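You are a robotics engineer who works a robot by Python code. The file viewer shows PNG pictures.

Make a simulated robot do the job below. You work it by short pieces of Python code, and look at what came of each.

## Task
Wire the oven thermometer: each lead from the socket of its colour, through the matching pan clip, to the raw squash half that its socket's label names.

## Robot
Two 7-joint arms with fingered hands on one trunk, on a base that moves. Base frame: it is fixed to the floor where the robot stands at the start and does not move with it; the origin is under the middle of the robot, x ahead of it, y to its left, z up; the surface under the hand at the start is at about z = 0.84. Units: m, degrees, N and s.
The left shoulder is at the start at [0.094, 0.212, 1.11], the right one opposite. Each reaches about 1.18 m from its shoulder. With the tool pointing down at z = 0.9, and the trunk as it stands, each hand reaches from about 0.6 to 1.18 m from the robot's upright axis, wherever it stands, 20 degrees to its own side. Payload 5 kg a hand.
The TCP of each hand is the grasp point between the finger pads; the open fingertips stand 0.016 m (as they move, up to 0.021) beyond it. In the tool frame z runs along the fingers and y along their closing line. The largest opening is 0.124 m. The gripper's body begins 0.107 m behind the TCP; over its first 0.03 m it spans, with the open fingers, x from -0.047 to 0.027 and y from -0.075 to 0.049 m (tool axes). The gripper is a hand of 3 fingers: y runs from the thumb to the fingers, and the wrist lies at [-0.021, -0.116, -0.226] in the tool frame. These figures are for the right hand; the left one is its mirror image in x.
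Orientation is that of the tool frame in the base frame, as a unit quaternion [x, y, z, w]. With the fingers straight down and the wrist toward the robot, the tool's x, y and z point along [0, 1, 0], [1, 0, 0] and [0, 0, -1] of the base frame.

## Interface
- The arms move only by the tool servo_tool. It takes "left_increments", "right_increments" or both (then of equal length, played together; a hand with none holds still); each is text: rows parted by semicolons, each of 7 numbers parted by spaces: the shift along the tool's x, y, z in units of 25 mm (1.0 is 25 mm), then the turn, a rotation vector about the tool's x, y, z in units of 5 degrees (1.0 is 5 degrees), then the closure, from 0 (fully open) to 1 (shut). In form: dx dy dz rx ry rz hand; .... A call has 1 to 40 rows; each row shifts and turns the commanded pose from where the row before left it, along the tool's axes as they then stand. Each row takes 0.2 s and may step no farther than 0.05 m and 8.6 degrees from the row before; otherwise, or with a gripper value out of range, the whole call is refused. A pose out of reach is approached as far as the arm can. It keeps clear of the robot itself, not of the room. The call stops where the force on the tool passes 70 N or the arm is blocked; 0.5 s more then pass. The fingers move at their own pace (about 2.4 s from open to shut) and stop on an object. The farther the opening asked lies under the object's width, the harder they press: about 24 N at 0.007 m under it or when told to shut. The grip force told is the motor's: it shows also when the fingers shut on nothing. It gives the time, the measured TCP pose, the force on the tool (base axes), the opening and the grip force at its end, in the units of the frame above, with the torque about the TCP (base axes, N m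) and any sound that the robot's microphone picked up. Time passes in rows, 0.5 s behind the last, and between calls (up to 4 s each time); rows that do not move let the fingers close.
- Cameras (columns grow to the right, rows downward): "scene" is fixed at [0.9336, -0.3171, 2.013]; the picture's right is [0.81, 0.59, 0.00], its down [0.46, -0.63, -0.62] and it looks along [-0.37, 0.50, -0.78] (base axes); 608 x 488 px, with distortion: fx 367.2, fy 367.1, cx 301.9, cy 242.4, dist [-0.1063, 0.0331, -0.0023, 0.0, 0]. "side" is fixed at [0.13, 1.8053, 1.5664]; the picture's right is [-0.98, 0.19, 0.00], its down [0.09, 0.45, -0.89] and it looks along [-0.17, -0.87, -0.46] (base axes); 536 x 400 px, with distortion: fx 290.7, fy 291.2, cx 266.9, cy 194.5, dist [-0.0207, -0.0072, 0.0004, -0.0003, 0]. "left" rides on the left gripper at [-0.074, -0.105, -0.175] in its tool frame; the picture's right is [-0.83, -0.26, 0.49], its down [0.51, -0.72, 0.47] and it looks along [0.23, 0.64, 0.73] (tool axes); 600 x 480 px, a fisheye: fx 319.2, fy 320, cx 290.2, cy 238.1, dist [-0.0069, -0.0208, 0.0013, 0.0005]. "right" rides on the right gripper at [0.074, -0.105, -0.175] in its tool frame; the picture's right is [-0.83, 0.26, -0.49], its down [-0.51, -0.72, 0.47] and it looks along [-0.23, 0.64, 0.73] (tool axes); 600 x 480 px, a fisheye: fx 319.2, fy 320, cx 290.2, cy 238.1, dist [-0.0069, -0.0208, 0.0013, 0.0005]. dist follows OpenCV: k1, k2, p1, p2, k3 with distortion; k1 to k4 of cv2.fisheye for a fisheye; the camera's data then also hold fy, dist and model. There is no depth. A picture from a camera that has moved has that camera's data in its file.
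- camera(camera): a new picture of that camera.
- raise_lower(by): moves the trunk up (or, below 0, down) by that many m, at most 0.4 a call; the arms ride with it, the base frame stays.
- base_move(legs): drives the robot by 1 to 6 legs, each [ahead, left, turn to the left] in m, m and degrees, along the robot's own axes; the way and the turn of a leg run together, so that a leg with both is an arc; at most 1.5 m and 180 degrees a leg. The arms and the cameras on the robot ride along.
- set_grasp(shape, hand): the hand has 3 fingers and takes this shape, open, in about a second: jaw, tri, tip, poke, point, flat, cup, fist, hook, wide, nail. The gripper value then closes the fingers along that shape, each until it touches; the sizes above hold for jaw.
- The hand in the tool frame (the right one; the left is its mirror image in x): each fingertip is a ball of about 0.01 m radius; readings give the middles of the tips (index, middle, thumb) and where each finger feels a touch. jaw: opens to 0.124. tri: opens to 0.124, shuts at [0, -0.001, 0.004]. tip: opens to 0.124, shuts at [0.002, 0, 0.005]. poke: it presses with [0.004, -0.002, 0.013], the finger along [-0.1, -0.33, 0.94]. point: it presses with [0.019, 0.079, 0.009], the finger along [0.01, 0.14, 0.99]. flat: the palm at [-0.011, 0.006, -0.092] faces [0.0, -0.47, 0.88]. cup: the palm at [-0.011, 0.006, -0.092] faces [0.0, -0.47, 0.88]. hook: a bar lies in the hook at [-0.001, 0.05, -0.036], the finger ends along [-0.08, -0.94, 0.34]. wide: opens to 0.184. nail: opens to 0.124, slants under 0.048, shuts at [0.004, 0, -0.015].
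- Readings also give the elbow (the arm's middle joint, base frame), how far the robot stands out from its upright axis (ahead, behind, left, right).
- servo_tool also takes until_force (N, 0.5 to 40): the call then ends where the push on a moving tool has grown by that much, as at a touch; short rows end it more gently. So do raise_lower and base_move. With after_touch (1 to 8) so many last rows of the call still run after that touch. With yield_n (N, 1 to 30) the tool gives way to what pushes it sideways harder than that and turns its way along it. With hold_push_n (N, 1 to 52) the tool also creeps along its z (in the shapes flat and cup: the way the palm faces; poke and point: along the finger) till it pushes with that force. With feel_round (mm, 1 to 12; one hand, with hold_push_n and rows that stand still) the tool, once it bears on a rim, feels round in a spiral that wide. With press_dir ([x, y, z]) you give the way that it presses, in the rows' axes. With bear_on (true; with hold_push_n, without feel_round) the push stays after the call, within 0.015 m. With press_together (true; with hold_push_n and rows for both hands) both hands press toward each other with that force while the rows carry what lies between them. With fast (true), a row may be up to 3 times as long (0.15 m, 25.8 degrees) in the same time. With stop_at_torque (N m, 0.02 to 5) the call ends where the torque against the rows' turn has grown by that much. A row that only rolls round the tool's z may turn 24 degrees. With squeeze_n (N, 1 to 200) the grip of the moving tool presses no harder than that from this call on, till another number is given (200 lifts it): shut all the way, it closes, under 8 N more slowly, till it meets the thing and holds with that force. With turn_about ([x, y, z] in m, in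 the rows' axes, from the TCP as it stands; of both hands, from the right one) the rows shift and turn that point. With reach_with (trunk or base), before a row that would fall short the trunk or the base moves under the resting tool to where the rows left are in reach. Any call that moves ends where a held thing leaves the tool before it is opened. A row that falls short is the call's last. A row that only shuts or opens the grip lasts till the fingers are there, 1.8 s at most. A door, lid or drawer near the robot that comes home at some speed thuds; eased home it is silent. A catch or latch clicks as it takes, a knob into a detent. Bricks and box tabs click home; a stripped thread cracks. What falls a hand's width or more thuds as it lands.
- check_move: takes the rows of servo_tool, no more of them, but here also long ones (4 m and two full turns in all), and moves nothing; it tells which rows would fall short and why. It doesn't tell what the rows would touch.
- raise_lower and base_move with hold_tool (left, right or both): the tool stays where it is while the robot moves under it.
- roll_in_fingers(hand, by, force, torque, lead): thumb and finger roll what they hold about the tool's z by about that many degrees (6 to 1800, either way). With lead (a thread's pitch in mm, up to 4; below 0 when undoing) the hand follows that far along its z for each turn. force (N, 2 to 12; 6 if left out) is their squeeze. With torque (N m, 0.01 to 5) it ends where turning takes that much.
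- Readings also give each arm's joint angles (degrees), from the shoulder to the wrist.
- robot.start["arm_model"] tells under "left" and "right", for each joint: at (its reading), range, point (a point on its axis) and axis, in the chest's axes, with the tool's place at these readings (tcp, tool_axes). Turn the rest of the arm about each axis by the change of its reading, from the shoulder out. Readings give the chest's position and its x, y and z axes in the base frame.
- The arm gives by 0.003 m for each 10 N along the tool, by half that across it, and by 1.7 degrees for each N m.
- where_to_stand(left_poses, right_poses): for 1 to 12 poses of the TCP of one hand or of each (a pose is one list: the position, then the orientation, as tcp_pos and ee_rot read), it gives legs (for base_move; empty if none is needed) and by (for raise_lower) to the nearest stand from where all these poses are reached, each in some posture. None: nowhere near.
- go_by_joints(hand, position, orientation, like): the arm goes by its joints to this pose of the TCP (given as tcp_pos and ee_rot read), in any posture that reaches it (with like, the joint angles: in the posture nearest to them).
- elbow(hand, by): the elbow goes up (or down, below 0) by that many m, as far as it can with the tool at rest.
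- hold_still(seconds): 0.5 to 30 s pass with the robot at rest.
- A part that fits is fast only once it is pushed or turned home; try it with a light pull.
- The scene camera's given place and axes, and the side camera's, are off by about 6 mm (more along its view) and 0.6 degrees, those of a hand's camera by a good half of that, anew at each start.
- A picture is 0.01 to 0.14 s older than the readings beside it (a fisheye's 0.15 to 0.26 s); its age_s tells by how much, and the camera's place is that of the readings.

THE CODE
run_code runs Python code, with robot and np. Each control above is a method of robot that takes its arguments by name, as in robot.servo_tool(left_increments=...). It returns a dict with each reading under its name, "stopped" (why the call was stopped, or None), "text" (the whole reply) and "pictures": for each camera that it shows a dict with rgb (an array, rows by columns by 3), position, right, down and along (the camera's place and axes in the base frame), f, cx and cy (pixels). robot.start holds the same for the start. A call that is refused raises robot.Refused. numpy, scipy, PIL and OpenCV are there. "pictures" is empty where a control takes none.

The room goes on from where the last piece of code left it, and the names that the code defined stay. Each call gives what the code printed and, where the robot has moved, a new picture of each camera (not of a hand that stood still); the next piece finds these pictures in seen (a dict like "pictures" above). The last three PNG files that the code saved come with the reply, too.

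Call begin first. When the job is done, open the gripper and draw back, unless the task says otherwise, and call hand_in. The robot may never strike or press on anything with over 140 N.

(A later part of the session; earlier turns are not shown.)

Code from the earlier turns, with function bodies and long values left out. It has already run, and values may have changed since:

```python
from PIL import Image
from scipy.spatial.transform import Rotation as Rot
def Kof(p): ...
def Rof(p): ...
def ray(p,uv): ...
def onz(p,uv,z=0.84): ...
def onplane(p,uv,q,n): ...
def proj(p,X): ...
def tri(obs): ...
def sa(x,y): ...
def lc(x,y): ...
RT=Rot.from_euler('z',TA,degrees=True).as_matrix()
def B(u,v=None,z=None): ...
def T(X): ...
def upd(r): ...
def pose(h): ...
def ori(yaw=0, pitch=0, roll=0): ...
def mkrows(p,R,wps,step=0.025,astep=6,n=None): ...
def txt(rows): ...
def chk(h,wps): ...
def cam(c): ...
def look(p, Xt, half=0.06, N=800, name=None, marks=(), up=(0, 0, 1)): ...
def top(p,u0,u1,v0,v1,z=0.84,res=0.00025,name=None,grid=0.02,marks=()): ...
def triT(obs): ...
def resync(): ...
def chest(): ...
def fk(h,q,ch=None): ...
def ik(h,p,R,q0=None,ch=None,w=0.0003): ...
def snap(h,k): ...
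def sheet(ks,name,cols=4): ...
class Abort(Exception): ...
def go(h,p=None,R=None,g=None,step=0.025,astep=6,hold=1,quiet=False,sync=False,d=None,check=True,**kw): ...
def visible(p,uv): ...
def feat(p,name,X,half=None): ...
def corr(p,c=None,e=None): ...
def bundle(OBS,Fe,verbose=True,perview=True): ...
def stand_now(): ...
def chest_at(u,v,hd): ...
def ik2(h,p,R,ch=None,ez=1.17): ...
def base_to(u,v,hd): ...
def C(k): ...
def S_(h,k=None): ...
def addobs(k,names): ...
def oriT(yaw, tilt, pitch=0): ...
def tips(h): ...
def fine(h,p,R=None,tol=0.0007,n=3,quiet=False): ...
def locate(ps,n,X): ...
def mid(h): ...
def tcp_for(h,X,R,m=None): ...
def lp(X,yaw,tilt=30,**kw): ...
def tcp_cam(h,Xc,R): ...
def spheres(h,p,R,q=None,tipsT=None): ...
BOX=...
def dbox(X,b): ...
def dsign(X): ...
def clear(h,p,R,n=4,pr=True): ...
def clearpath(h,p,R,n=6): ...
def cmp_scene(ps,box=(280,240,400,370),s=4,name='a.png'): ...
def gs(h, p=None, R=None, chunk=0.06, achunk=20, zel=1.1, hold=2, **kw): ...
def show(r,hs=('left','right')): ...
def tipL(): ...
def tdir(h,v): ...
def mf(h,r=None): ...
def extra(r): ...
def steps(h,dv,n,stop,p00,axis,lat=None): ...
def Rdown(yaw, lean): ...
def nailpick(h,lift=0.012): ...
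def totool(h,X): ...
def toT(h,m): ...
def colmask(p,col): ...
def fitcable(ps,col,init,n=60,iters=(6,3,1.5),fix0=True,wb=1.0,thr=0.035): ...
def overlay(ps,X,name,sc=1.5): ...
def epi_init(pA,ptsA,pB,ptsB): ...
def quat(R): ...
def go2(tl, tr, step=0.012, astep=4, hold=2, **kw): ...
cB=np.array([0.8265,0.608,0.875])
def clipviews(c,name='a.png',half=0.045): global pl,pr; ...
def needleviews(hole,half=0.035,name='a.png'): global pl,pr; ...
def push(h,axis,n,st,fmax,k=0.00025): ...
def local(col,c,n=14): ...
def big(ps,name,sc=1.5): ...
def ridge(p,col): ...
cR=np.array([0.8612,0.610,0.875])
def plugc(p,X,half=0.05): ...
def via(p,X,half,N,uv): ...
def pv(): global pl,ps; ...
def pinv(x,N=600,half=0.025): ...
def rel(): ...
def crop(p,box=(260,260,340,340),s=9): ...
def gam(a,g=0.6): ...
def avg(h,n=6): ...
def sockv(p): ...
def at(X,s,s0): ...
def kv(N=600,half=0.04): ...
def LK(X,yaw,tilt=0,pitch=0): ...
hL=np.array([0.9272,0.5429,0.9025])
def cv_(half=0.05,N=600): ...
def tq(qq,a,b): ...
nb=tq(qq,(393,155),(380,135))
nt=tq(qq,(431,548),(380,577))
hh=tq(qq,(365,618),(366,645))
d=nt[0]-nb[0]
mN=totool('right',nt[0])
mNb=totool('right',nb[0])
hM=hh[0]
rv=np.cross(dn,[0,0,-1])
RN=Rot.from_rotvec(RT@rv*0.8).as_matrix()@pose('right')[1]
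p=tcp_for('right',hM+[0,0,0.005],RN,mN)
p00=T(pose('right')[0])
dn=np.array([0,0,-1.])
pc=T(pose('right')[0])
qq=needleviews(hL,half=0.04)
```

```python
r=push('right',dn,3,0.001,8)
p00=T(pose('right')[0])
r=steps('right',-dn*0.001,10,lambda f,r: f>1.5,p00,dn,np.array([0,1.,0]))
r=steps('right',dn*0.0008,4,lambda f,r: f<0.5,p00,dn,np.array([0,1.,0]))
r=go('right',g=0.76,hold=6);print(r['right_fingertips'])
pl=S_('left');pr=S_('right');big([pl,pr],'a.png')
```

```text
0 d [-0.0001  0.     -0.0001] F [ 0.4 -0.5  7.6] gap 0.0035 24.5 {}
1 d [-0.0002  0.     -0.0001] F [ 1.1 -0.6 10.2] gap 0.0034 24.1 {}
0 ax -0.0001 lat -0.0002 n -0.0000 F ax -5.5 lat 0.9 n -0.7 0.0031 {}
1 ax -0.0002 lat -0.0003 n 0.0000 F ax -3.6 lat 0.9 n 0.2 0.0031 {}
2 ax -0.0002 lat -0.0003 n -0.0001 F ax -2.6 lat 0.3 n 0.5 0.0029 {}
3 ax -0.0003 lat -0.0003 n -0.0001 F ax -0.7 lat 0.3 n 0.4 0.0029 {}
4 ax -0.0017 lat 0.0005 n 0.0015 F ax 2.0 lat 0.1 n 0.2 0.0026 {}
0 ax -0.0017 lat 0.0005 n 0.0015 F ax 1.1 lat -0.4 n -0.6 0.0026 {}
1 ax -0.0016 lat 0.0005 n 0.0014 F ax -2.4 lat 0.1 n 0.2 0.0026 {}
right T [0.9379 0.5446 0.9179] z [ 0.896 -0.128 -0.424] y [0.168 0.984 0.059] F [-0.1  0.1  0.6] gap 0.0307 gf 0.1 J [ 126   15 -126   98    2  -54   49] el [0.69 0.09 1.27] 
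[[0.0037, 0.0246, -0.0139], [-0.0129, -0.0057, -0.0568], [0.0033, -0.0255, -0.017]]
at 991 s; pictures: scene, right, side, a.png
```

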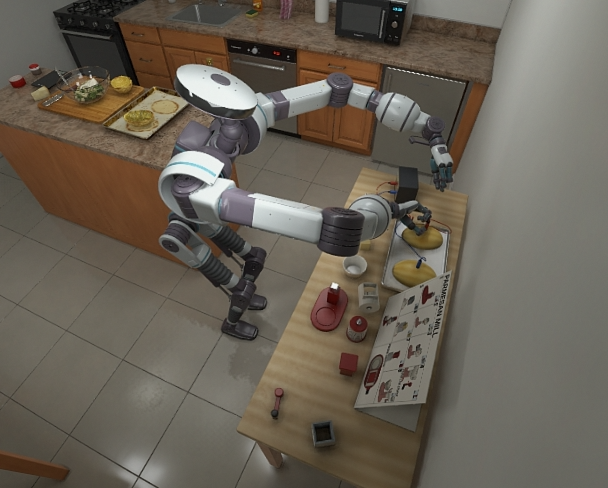

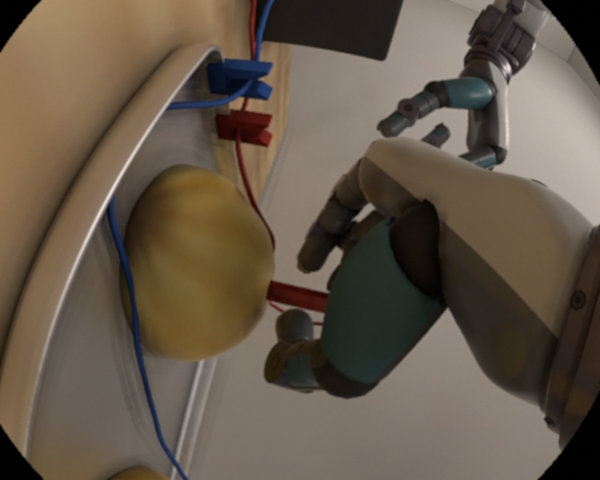

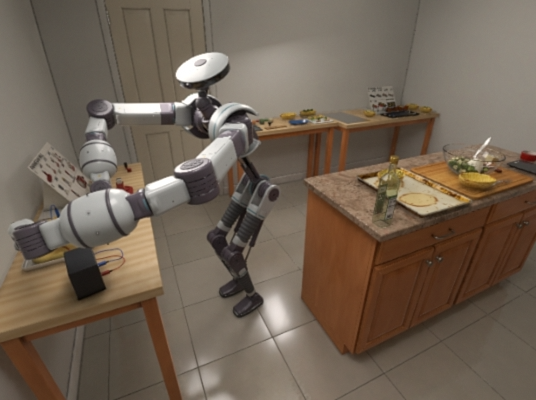

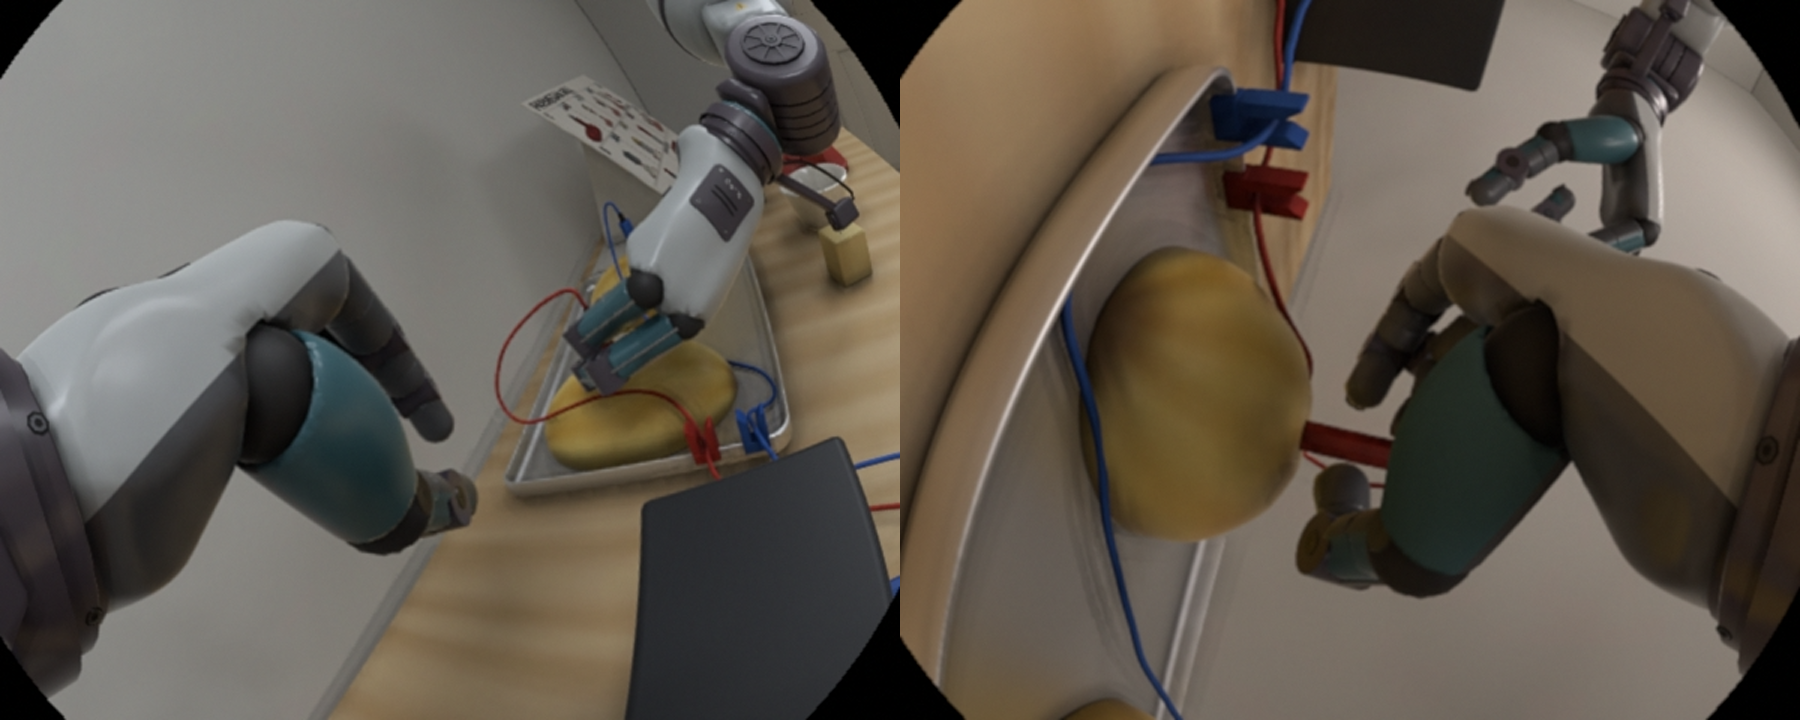

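```python
go('right',d=(-0.04,0.006,0.024),step=0.004,until_force=3,hold=1)
go('right',d=(-0.02,-0.01,0.03),step=0.008,hold=2)
pl=S_('left');pr=S_('right')
Image.fromarray(gam(np.vstack([np.hstack([look(x,(cB+cR)/2+[0,0,0.002],0.045,600,marks=[cB,cR])['vis'] for x in(pl,pr)]),np.hstack([look(x,hL+[0,0,0.02],0.06,600,marks=[hL])['vis'] for x in(pl,pr)])]),0.7)).save('a.png')
```

```text
right T [0.8969 0.5491 0.9435] z [ 0.896 -0.128 -0.424] y [0.168 0.984 0.059] F [ 0.8 -0.3 -0.7] gap 0.0307 gf 0.1 J [ 127   15 -125  104    4  -59   47] el [0.68 0.09 1.29] 
right T [0.8776 0.5394 0.9723] z [ 0.896 -0.128 -0.424] y [0.168 0.984 0.059] F [-0.  -0.  -0.2] gap 0.0307 gf 0.0 J [ 130   17 -125  108    6  -61   47] el [0.68 0.08 1.32]
at 995 s; pictures: scene, right, side, a.png
```

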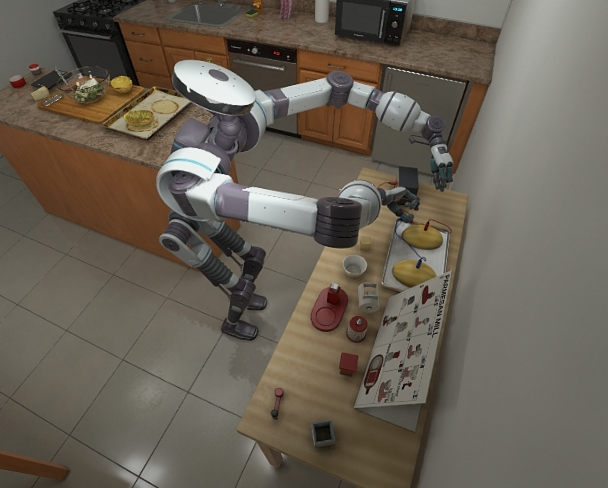

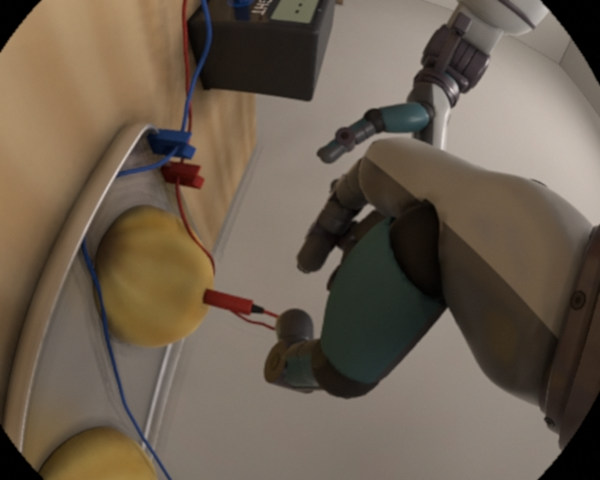

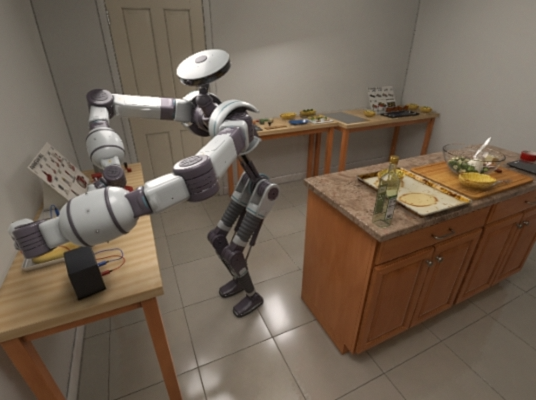

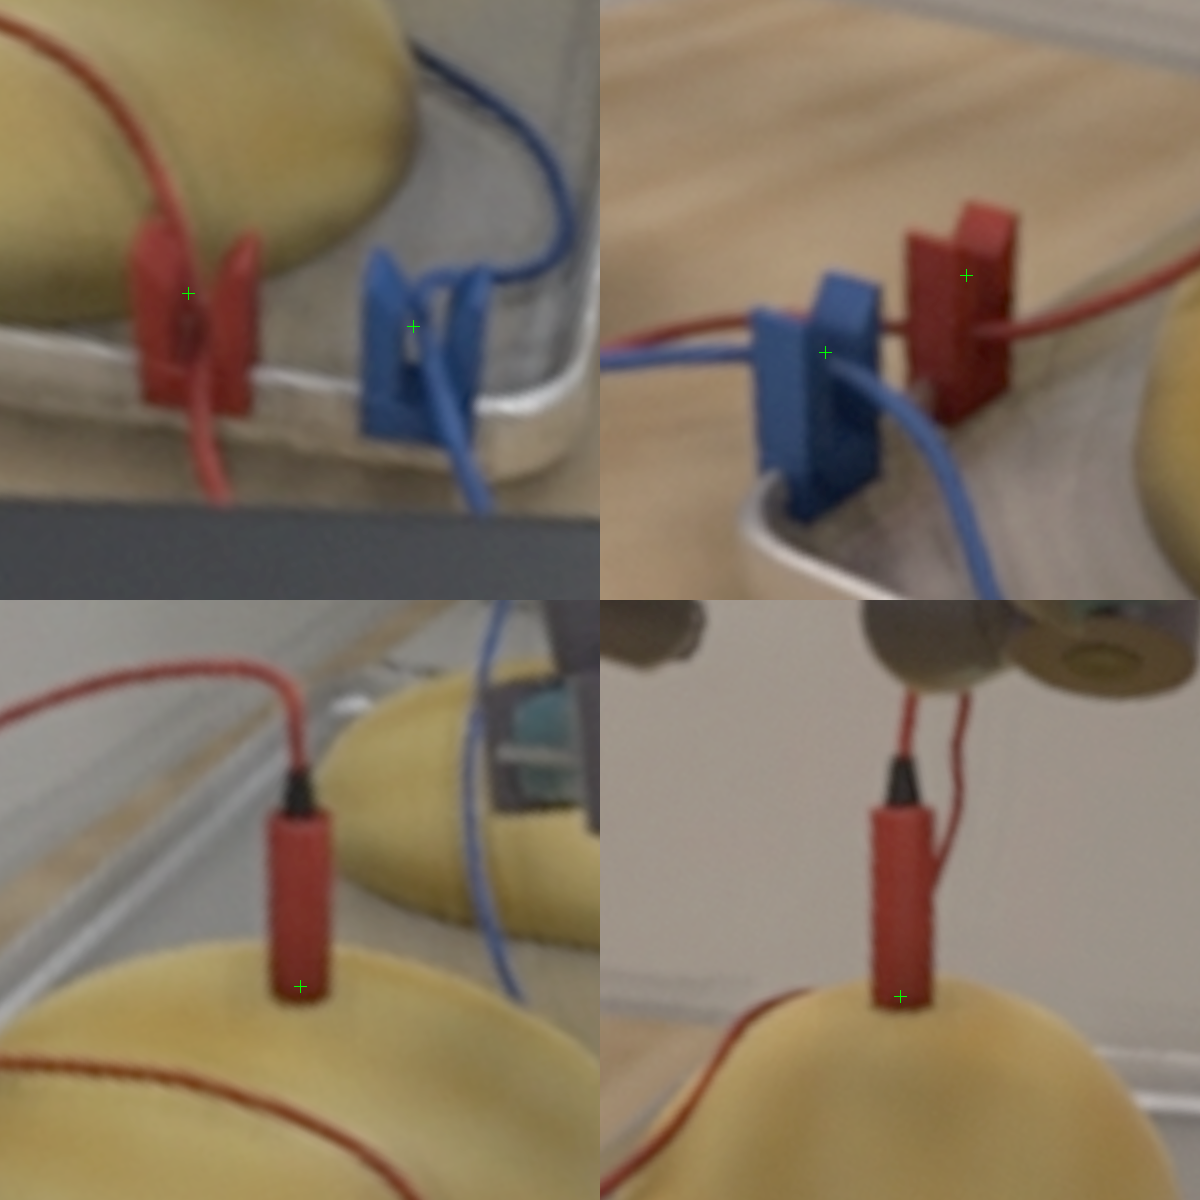

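```python
R1p=pr;L1p=pl
go('left',(0.90,0.74,1.06),oriT(-42,0,15),step=0.012,hold=0,quiet=True)
go('left',(0.80,0.76,1.04),oriT(-30,0,5),step=0.012,hold=2)
gs('right',(0.84,0.55,1.03),oriT(80,-25,15),zel=1.15)
gs('right',(0.87,0.60,1.02),oriT(85,0,35),zel=1.15)
pl=S_('left');pr=S_('right');psd=cam('side')
big([pl,pr],'a.png')
```

```text
left T [0.797  0.7584 1.0399] z [ 0.079 -0.049 -0.996] y [ 0.862 -0.498  0.093] F [-0.7  0.  -0. ] gap 0.02 gf 0.0 J [-22 123  33 100 127 -28 -25] el [0.29 0.94 1.41] 
right T [0.841  0.5529 1.0306] z [ 0.461  0.157 -0.873] y [0.164 0.952 0.258] F [-0.1  0.3  0.2] gap 0.0307 gf 0.1 J [ 137   26 -120  106   38  -25   48] el [0.65 0.   1.39] 
right T [0.8686 0.6043 1.0185] z [ 0.046  0.57  -0.82 ] y [0.063 0.818 0.572] F [0.  0.  0.1] gap 0.0307 gf 0.1 J [ 132   20 -129   84   47   23   55] el [0.67 0.05 1.35]
at 1008 s; pictures: scene, right, left, side, a.png
```

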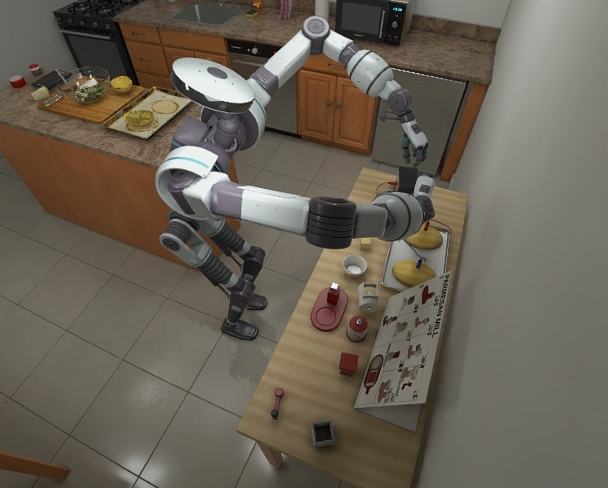

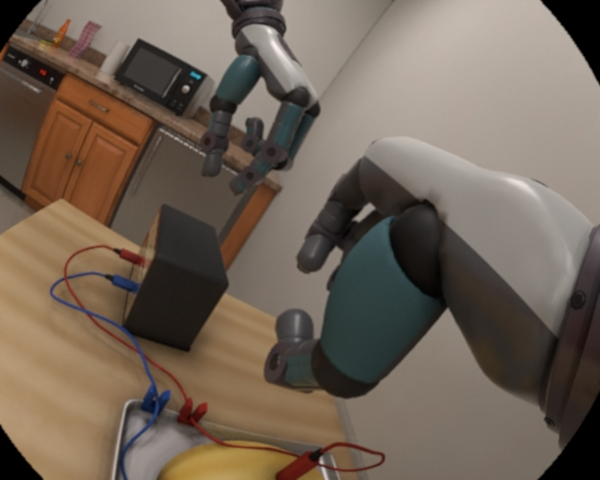

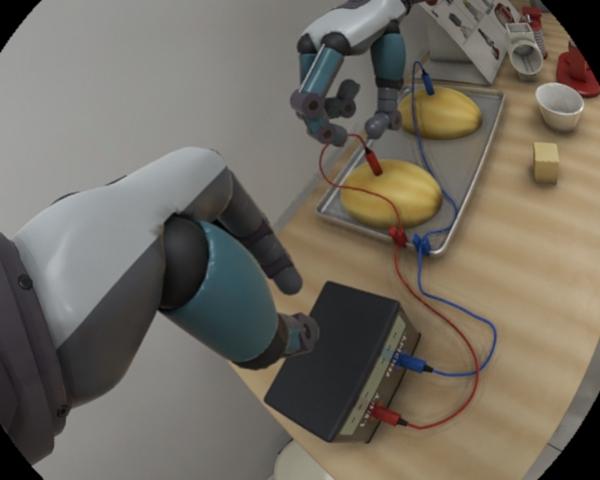

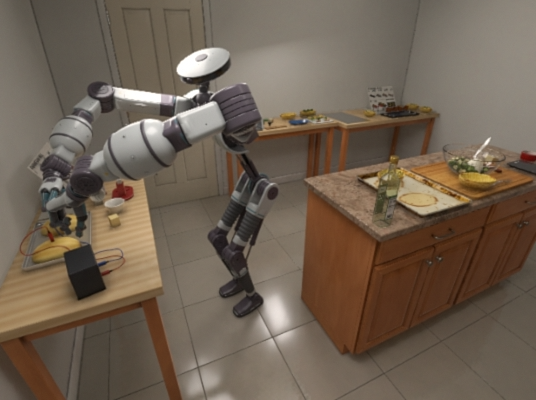

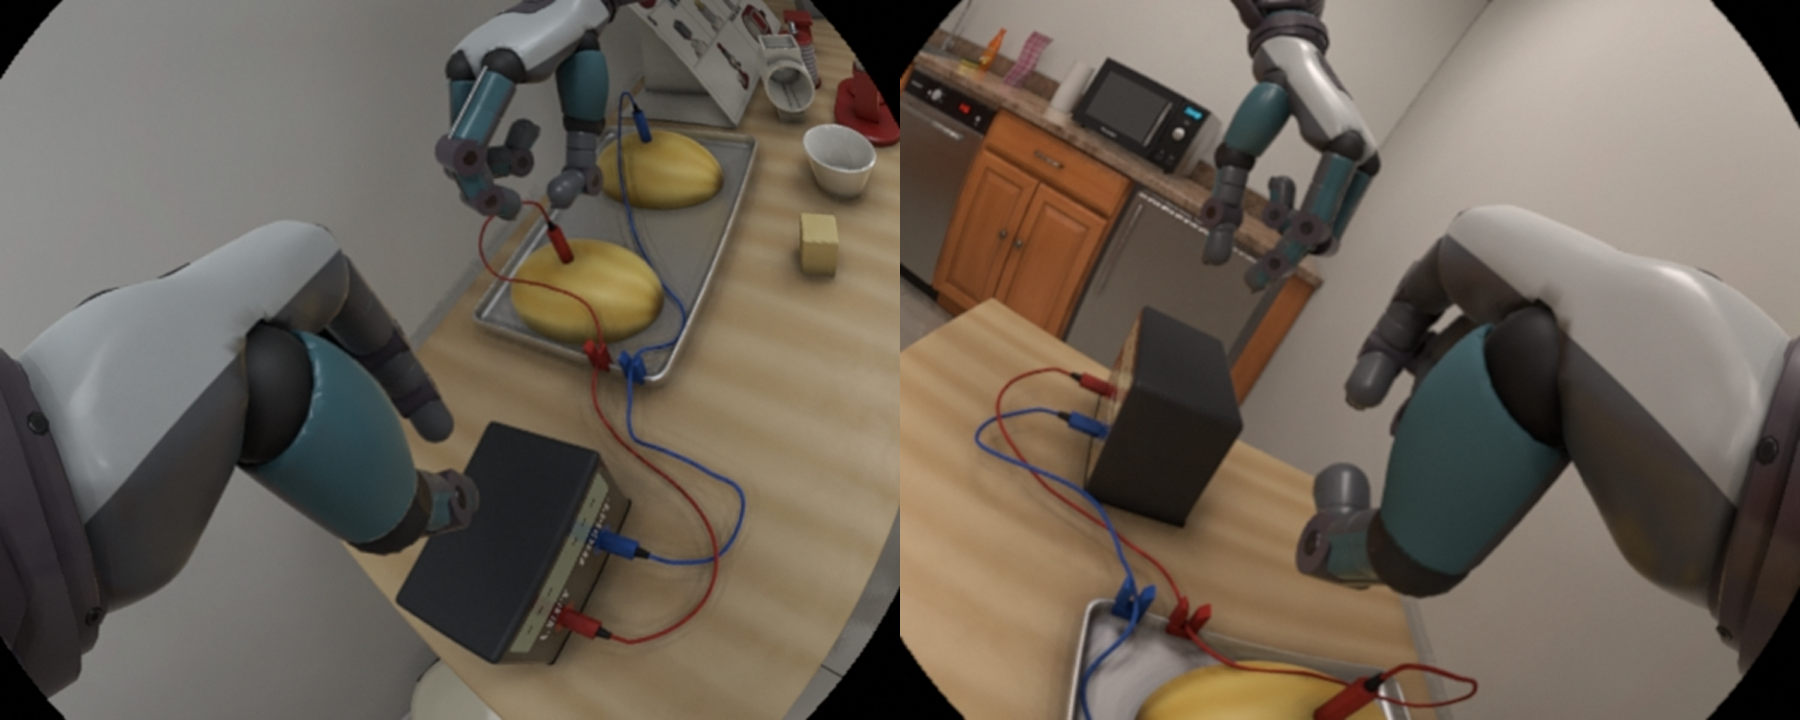

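```python
bL=np.array([(648,556),(690,563),(725,550),(743,515),(738,488),(700,468),(660,450),(634,438),(629,410),(630,375),(640,352),(665,346),(684,340),(680,315),(660,285)])/1.5
bR=(np.array([(1058,413),(1020,411),(990,420),(977,438),(995,455),(1030,467),(1070,485),(1095,500),(1115,545),(1132,585),(1137,612),(1125,635),(1095,660),(1084,690),(1090,715)])-[900,0])/1.5
rL=np.array([(612,636),(635,641),(680,625),(712,585),(714,545),(695,505),(660,473),(620,442),(598,410),(596,375),(600,335),(590,305),(560,290)])/1.5
rR=(np.array([(1072,375),(1050,370),(1015,382),(1000,405),(1005,440),(1035,478),(1080,510),(1130,545),(1165,575),(1183,605),(1200,640),(1235,665),(1280,672)])-[900,0])/1.5
XB,sb=fitcable([pl,pr,R1p,L1p],'b',epi_init(pr,bR,pl,bL),n=50)
XR,sr=fitcable([pl,pr,R1p,L1p],'r',epi_init(pr,rR,pl,rL),n=50)
for i in range(0,50,2): print('%.3f'%sb[i],XB[i].round(4),'   %.3f'%sr[i],XR[i].round(4))
overlay([pl,pr],np.vstack([XB,XR]),'b.png')
```

```text
0.000 [0.729  0.7314 0.8763]    0.000 [0.7162 0.7902 0.8762]
0.014 [0.7156 0.7273 0.8735]    0.013 [0.7038 0.7858 0.8762]
0.029 [0.7037 0.721  0.8686]    0.026 [0.694  0.7772 0.8742]
0.043 [0.6935 0.7124 0.8634]    0.040 [0.6866 0.7665 0.8719]
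0.057 [0.6862 0.7006 0.8608]    0.053 [0.6811 0.7547 0.8696]
0.072 [0.6849 0.6865 0.8623]    0.066 [0.6781 0.742  0.8675]
0.086 [0.6878 0.6731 0.8664]    0.079 [0.6786 0.7289 0.866 ]
0.100 [0.6954 0.6622 0.8711]    0.093 [0.6826 0.7164 0.8654]
0.115 [0.7087 0.659  0.8742]    0.106 [0.6895 0.7051 0.865 ]
0.129 [0.7229 0.6598 0.8764]    0.119 [0.6987 0.6957 0.8644]
0.144 [0.737  0.6605 0.8789]    0.132 [0.7097 0.6884 0.8634]
0.158 [0.7512 0.6613 0.8811]    0.146 [0.7216 0.6829 0.8619]
0.172 [0.7654 0.6628 0.8815]    0.159 [0.7339 0.6784 0.8599]
0.187 [0.7793 0.6643 0.8784]    0.172 [0.7465 0.6747 0.8582]
0.201 [0.7921 0.6618 0.8728]    0.185 [0.7595 0.6724 0.8575]
0.215 [0.8022 0.6524 0.8697]    0.199 [0.7727 0.6709 0.8574]
0.230 [0.8092 0.6399 0.8705]    0.212 [0.7858 0.669  0.8571]
0.244 [0.8168 0.628  0.8714]    0.225 [0.7988 0.6667 0.8573]
0.258 [0.8293 0.6215 0.8707]    0.238 [0.8115 0.663  0.8574]
0.273 [0.8397 0.6138 0.8738]    0.252 [0.8238 0.6582 0.8586]
0.287 [0.836  0.6007 0.8718]    0.265 [0.8352 0.6522 0.8612]
0.301 [0.8297 0.5897 0.8652]    0.278 [0.8448 0.6434 0.8634]
0.316 [0.8234 0.5788 0.8583]    0.291 [0.8522 0.6325 0.8642]
0.330 [0.8177 0.5673 0.8519]    0.305 [0.8577 0.6205 0.8641]
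0.345 [0.8124 0.5553 0.8459]    0.318 [0.8618 0.608  0.8654]
at 1008 s; pictures: b.png
```

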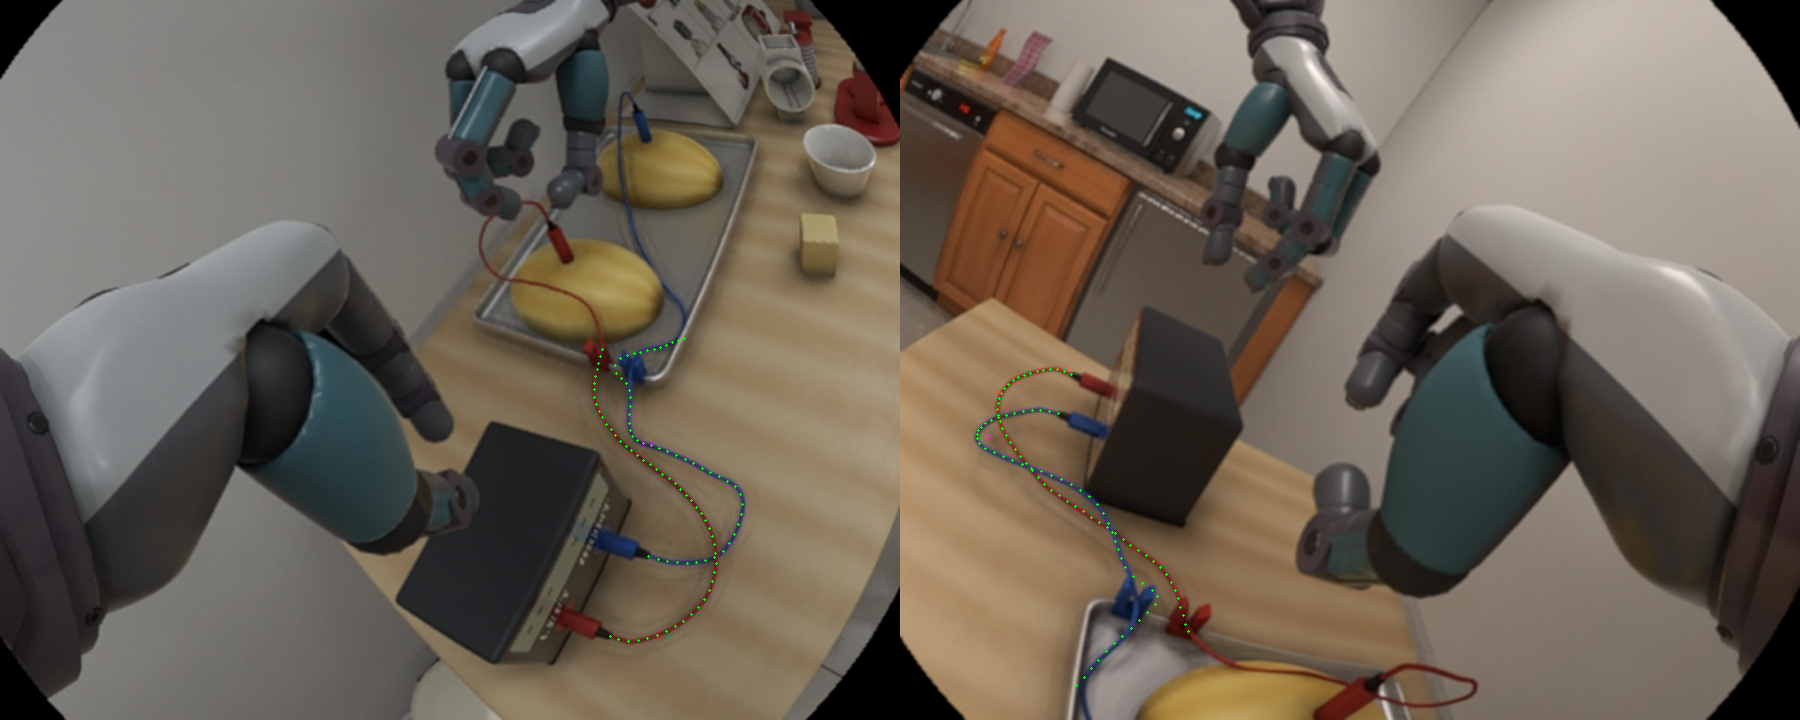

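```python
BOX['redprobe']=((0.975,0.545,0.94),(0.06,0.02,0.04),0)
gs('right',(0.84,0.50,1.08),oriT(80,0,30),zel=1.15)
gs('right',(0.81,0.36,1.06),oriT(75,0,30),zel=1.15)
r=go('left',g=1.0,hold=8,squeeze_n=10,quiet=True);print(r['left_fingertips'])
t=np.array(r['left_fingertips']);mG=(t[0]+t[2])/2+[0,0,0.007];print(mG)
RQ=oriT(28,0)
Xq=np.array([0.8145,0.632,0.872])
p=tcp_for('left',Xq,RQ,mG);clear('left',p-[0,0,0.02],RQ,n=5)
go('left',(0.81,0.66,1.0),oriT(5,0),step=0.012,hold=0,quiet=True)
go('left',p+[0,0,0.03],RQ,step=0.008,hold=2);fine('left',p+[0,0,0.02],RQ)
def bv(half=0.05,N=600): return np.hstack([look(S_(h),cB+[-0.005,0.012,0.0],half,N,marks=[cB,toT('left',mG)])['vis'] for h in('left','right')])
Image.fromarray(gam(bv(N=800),0.8)).save('a.png')
```

```text
right T [0.8384 0.503  1.0803] z [ 0.087  0.493 -0.866] y [0.143 0.854 0.501] F [-0.  -0.2  0.1] gap 0.0307 gf 0.1 J [ 145   30 -134  100   46   16   59] el [ 0.62 -0.05  1.43] 
right T [0.8117 0.3625 1.0602] z [ 0.131  0.485 -0.865] y [0.214 0.838 0.502] F [-0.2  0.2 -0.2] gap 0.0307 gf 0.1 J [ 150   48 -140  112   38   14   59] el [ 0.56 -0.18  1.41] 
[[-0.0029, 0.007, 0.0058], [0.0134, -0.004, -0.0591], [0.0009, -0.0091, 0.0044]]
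[-0.001  -0.0011  0.0121]
left [0.815 0.633 0.864] J [-43 143  43 108  50 -55 108] ik 0.000 [('pan', -0.005, 'hand1'), ('clips', 0.003, 'hand1'), ('table', 0.009, 'hand0'), ('therm', 0.031, 'hand6'), ('sqL', 0.048, 'hand2')]
left T [0.8129 0.6315 0.9136] z [ 0.001 -0.006 -1.   ] y [ 0.881  0.473 -0.002] F [-0.4 -0.   0.5] gap 0.0 gf 10.2 J [-42 140  47 110  54 -59 103] el [0.43 0.87 1.37] 
left T [0.8149 0.6331 0.9046] z [ 0.005  0.006 -1.   ] y [0.882 0.472 0.007] F [ 0.   0.1 -0.3] gap 0.0 gf 10.2 J [-42 139  49 110  53 -60 102] el [0.44 0.87 1.35]
at 1025 s; pictures: scene, right, left, side, a.png
```

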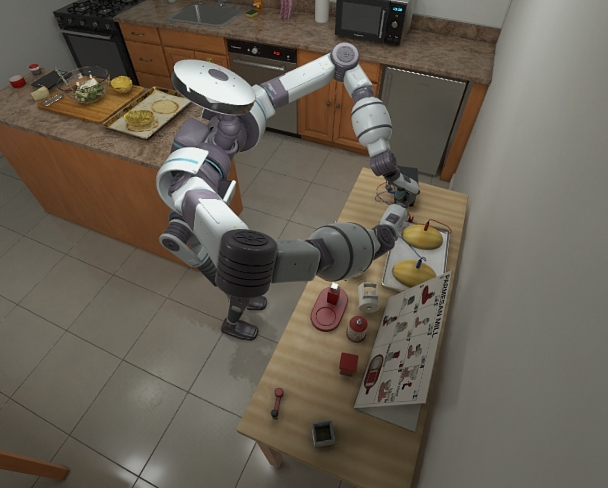

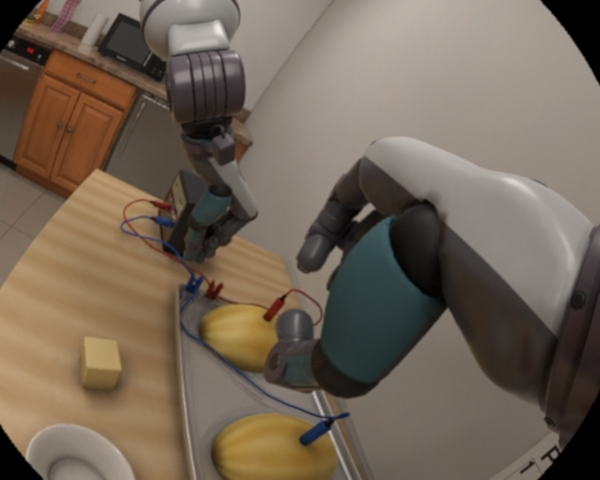

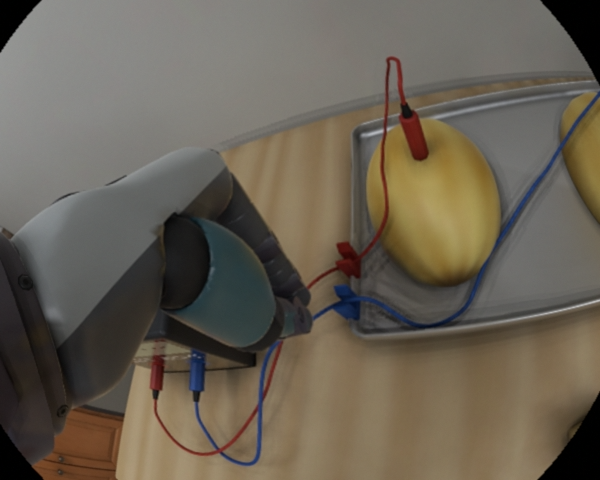

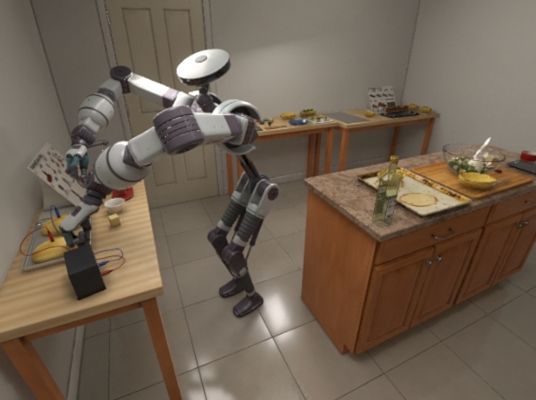

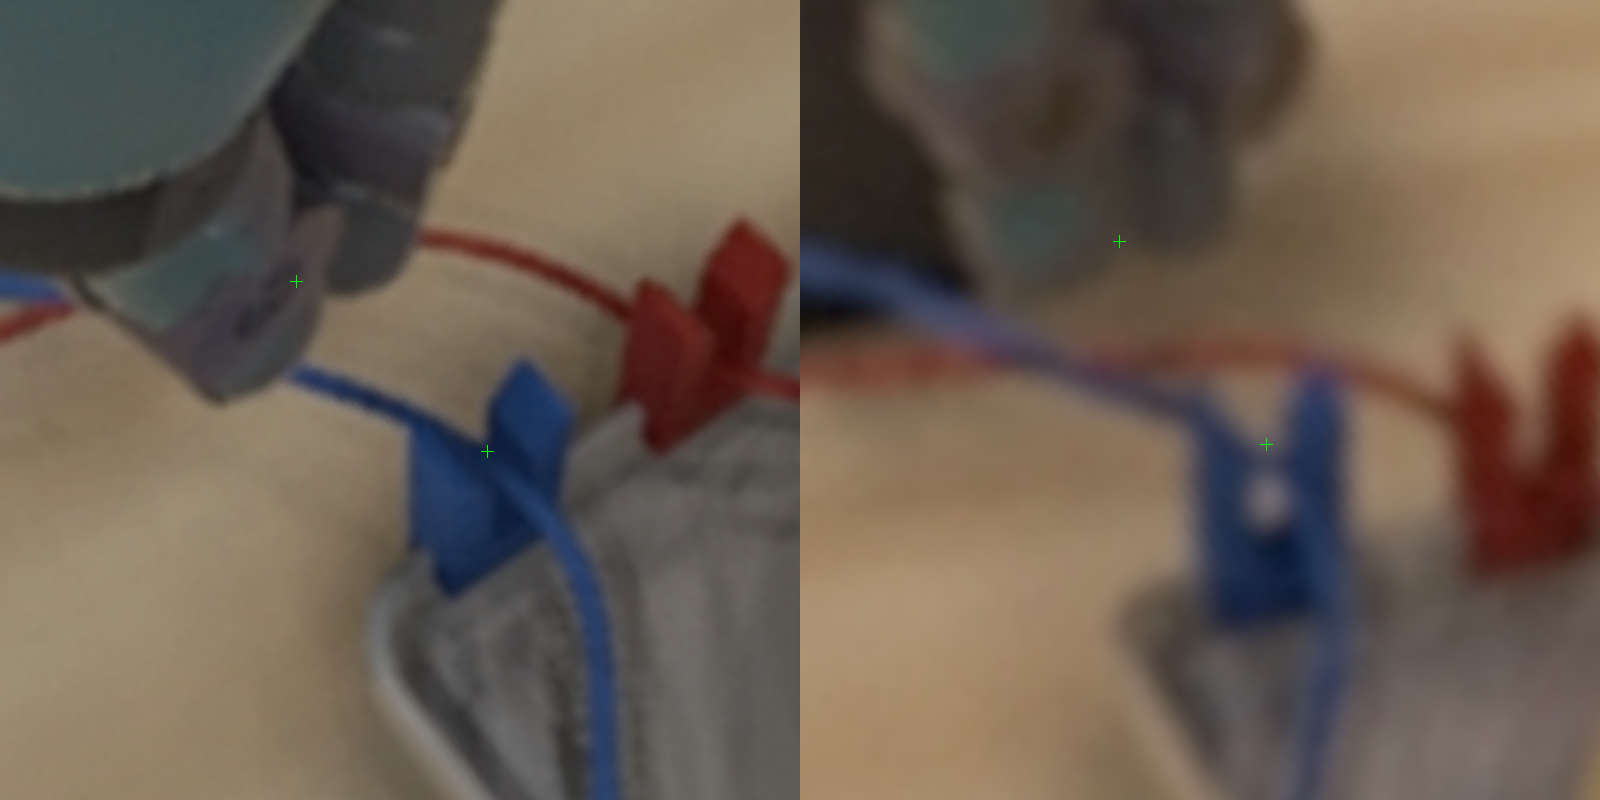

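```python
go('left',d=(-0.003,0.0045,0),hold=1,quiet=True)
r=go('left',d=(0,0,-0.028),step=0.002,until_force=2,hold=2);print(toT('left',mG));a=bv()
if not r['stopped']:
    r=go('left',d=(0,0,-0.011),step=0.001,until_force=2,hold=2);print(toT('left',mG))
b=bv()
Image.fromarray(gam(np.vstack([a,b]),0.8)).save('a.png')
```

```text
left T [0.8117 0.639  0.8754] z [ 0.005  0.006 -1.   ] y [0.881 0.473 0.007] F [ 0.1  0.4 -0.1] gap 0.0 gf 9.9 J [-45 139  48 110  50 -59 104] el [0.44 0.88 1.34] 
[0.8113 0.6377 0.8633]
left T [0.812  0.639  0.8665] z [ 0.005  0.006 -1.   ] y [0.881 0.473 0.007] F [-0.1 -0.2 -0.1] gap 0.0 gf 10.1 J [-46 139  48 109  49 -59 105] el [0.44 0.87 1.33] 
[0.8116 0.6377 0.8544]
at 1035 s; pictures: scene, left, side, a.png
```

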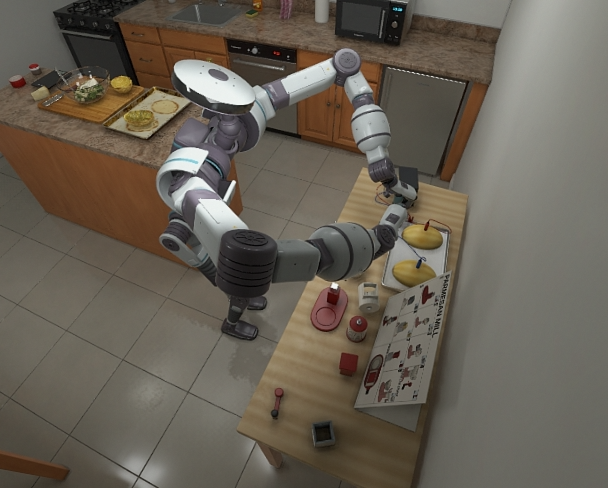

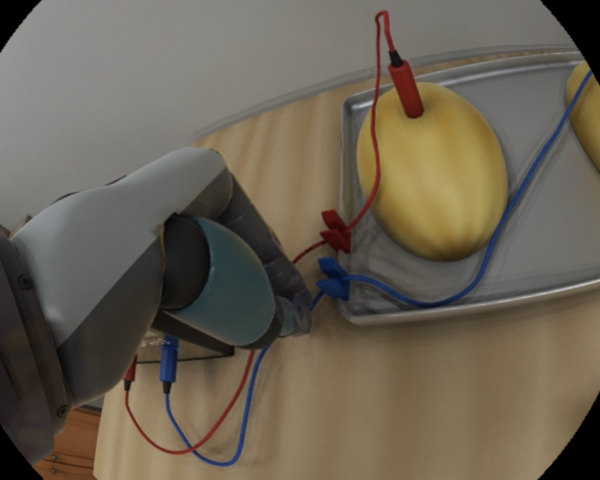

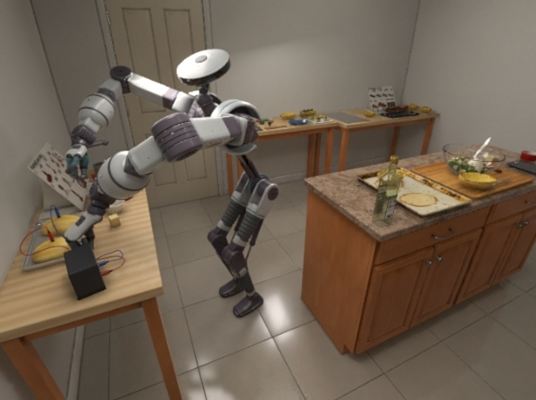

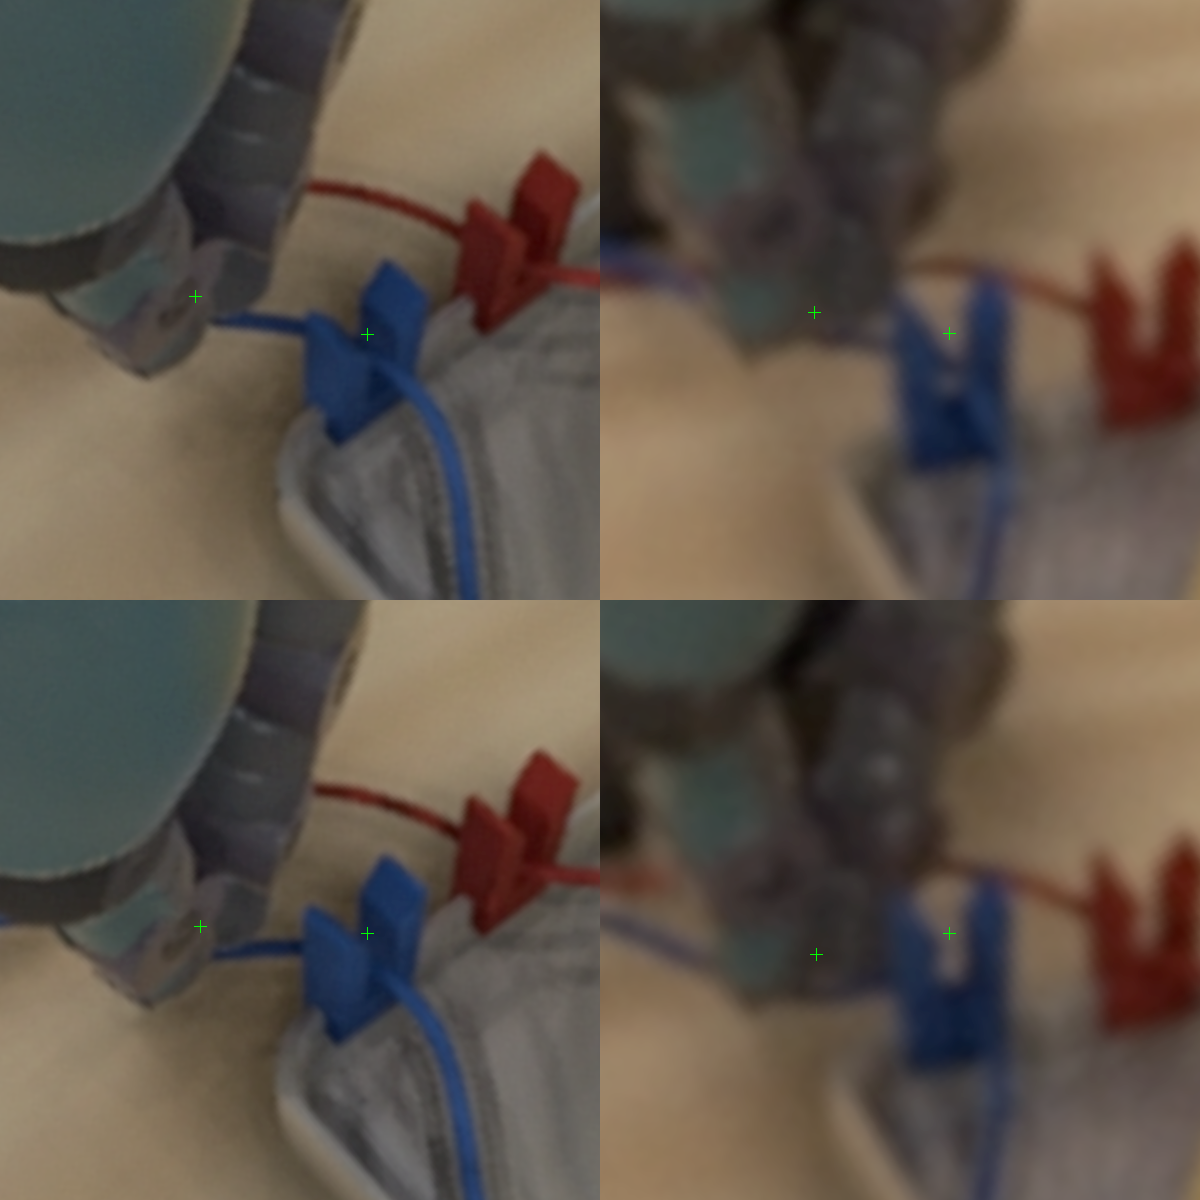

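```python
r=upd(robot.hold_still(seconds=10))
r=go('left',d=(0,0,0.012),step=0.001,hold=2,quiet=True);a=bv()
r=go('left',d=(0,0,0.025),step=0.002,hold=5);b=bv()
Image.fromarray(gam(np.vstack([a,b]),0.8)).save('a.png')
```

```text
left T [0.8113 0.6389 0.902 ] z [ 0.005  0.006 -1.   ] y [0.881 0.473 0.007] F [0.1 0.  0. ] gap 0.0 gf 9.8 J [-42 139  48 110  52 -60 103] el [0.43 0.87 1.35]
at 1055 s; pictures: scene, left, side, a.png
```

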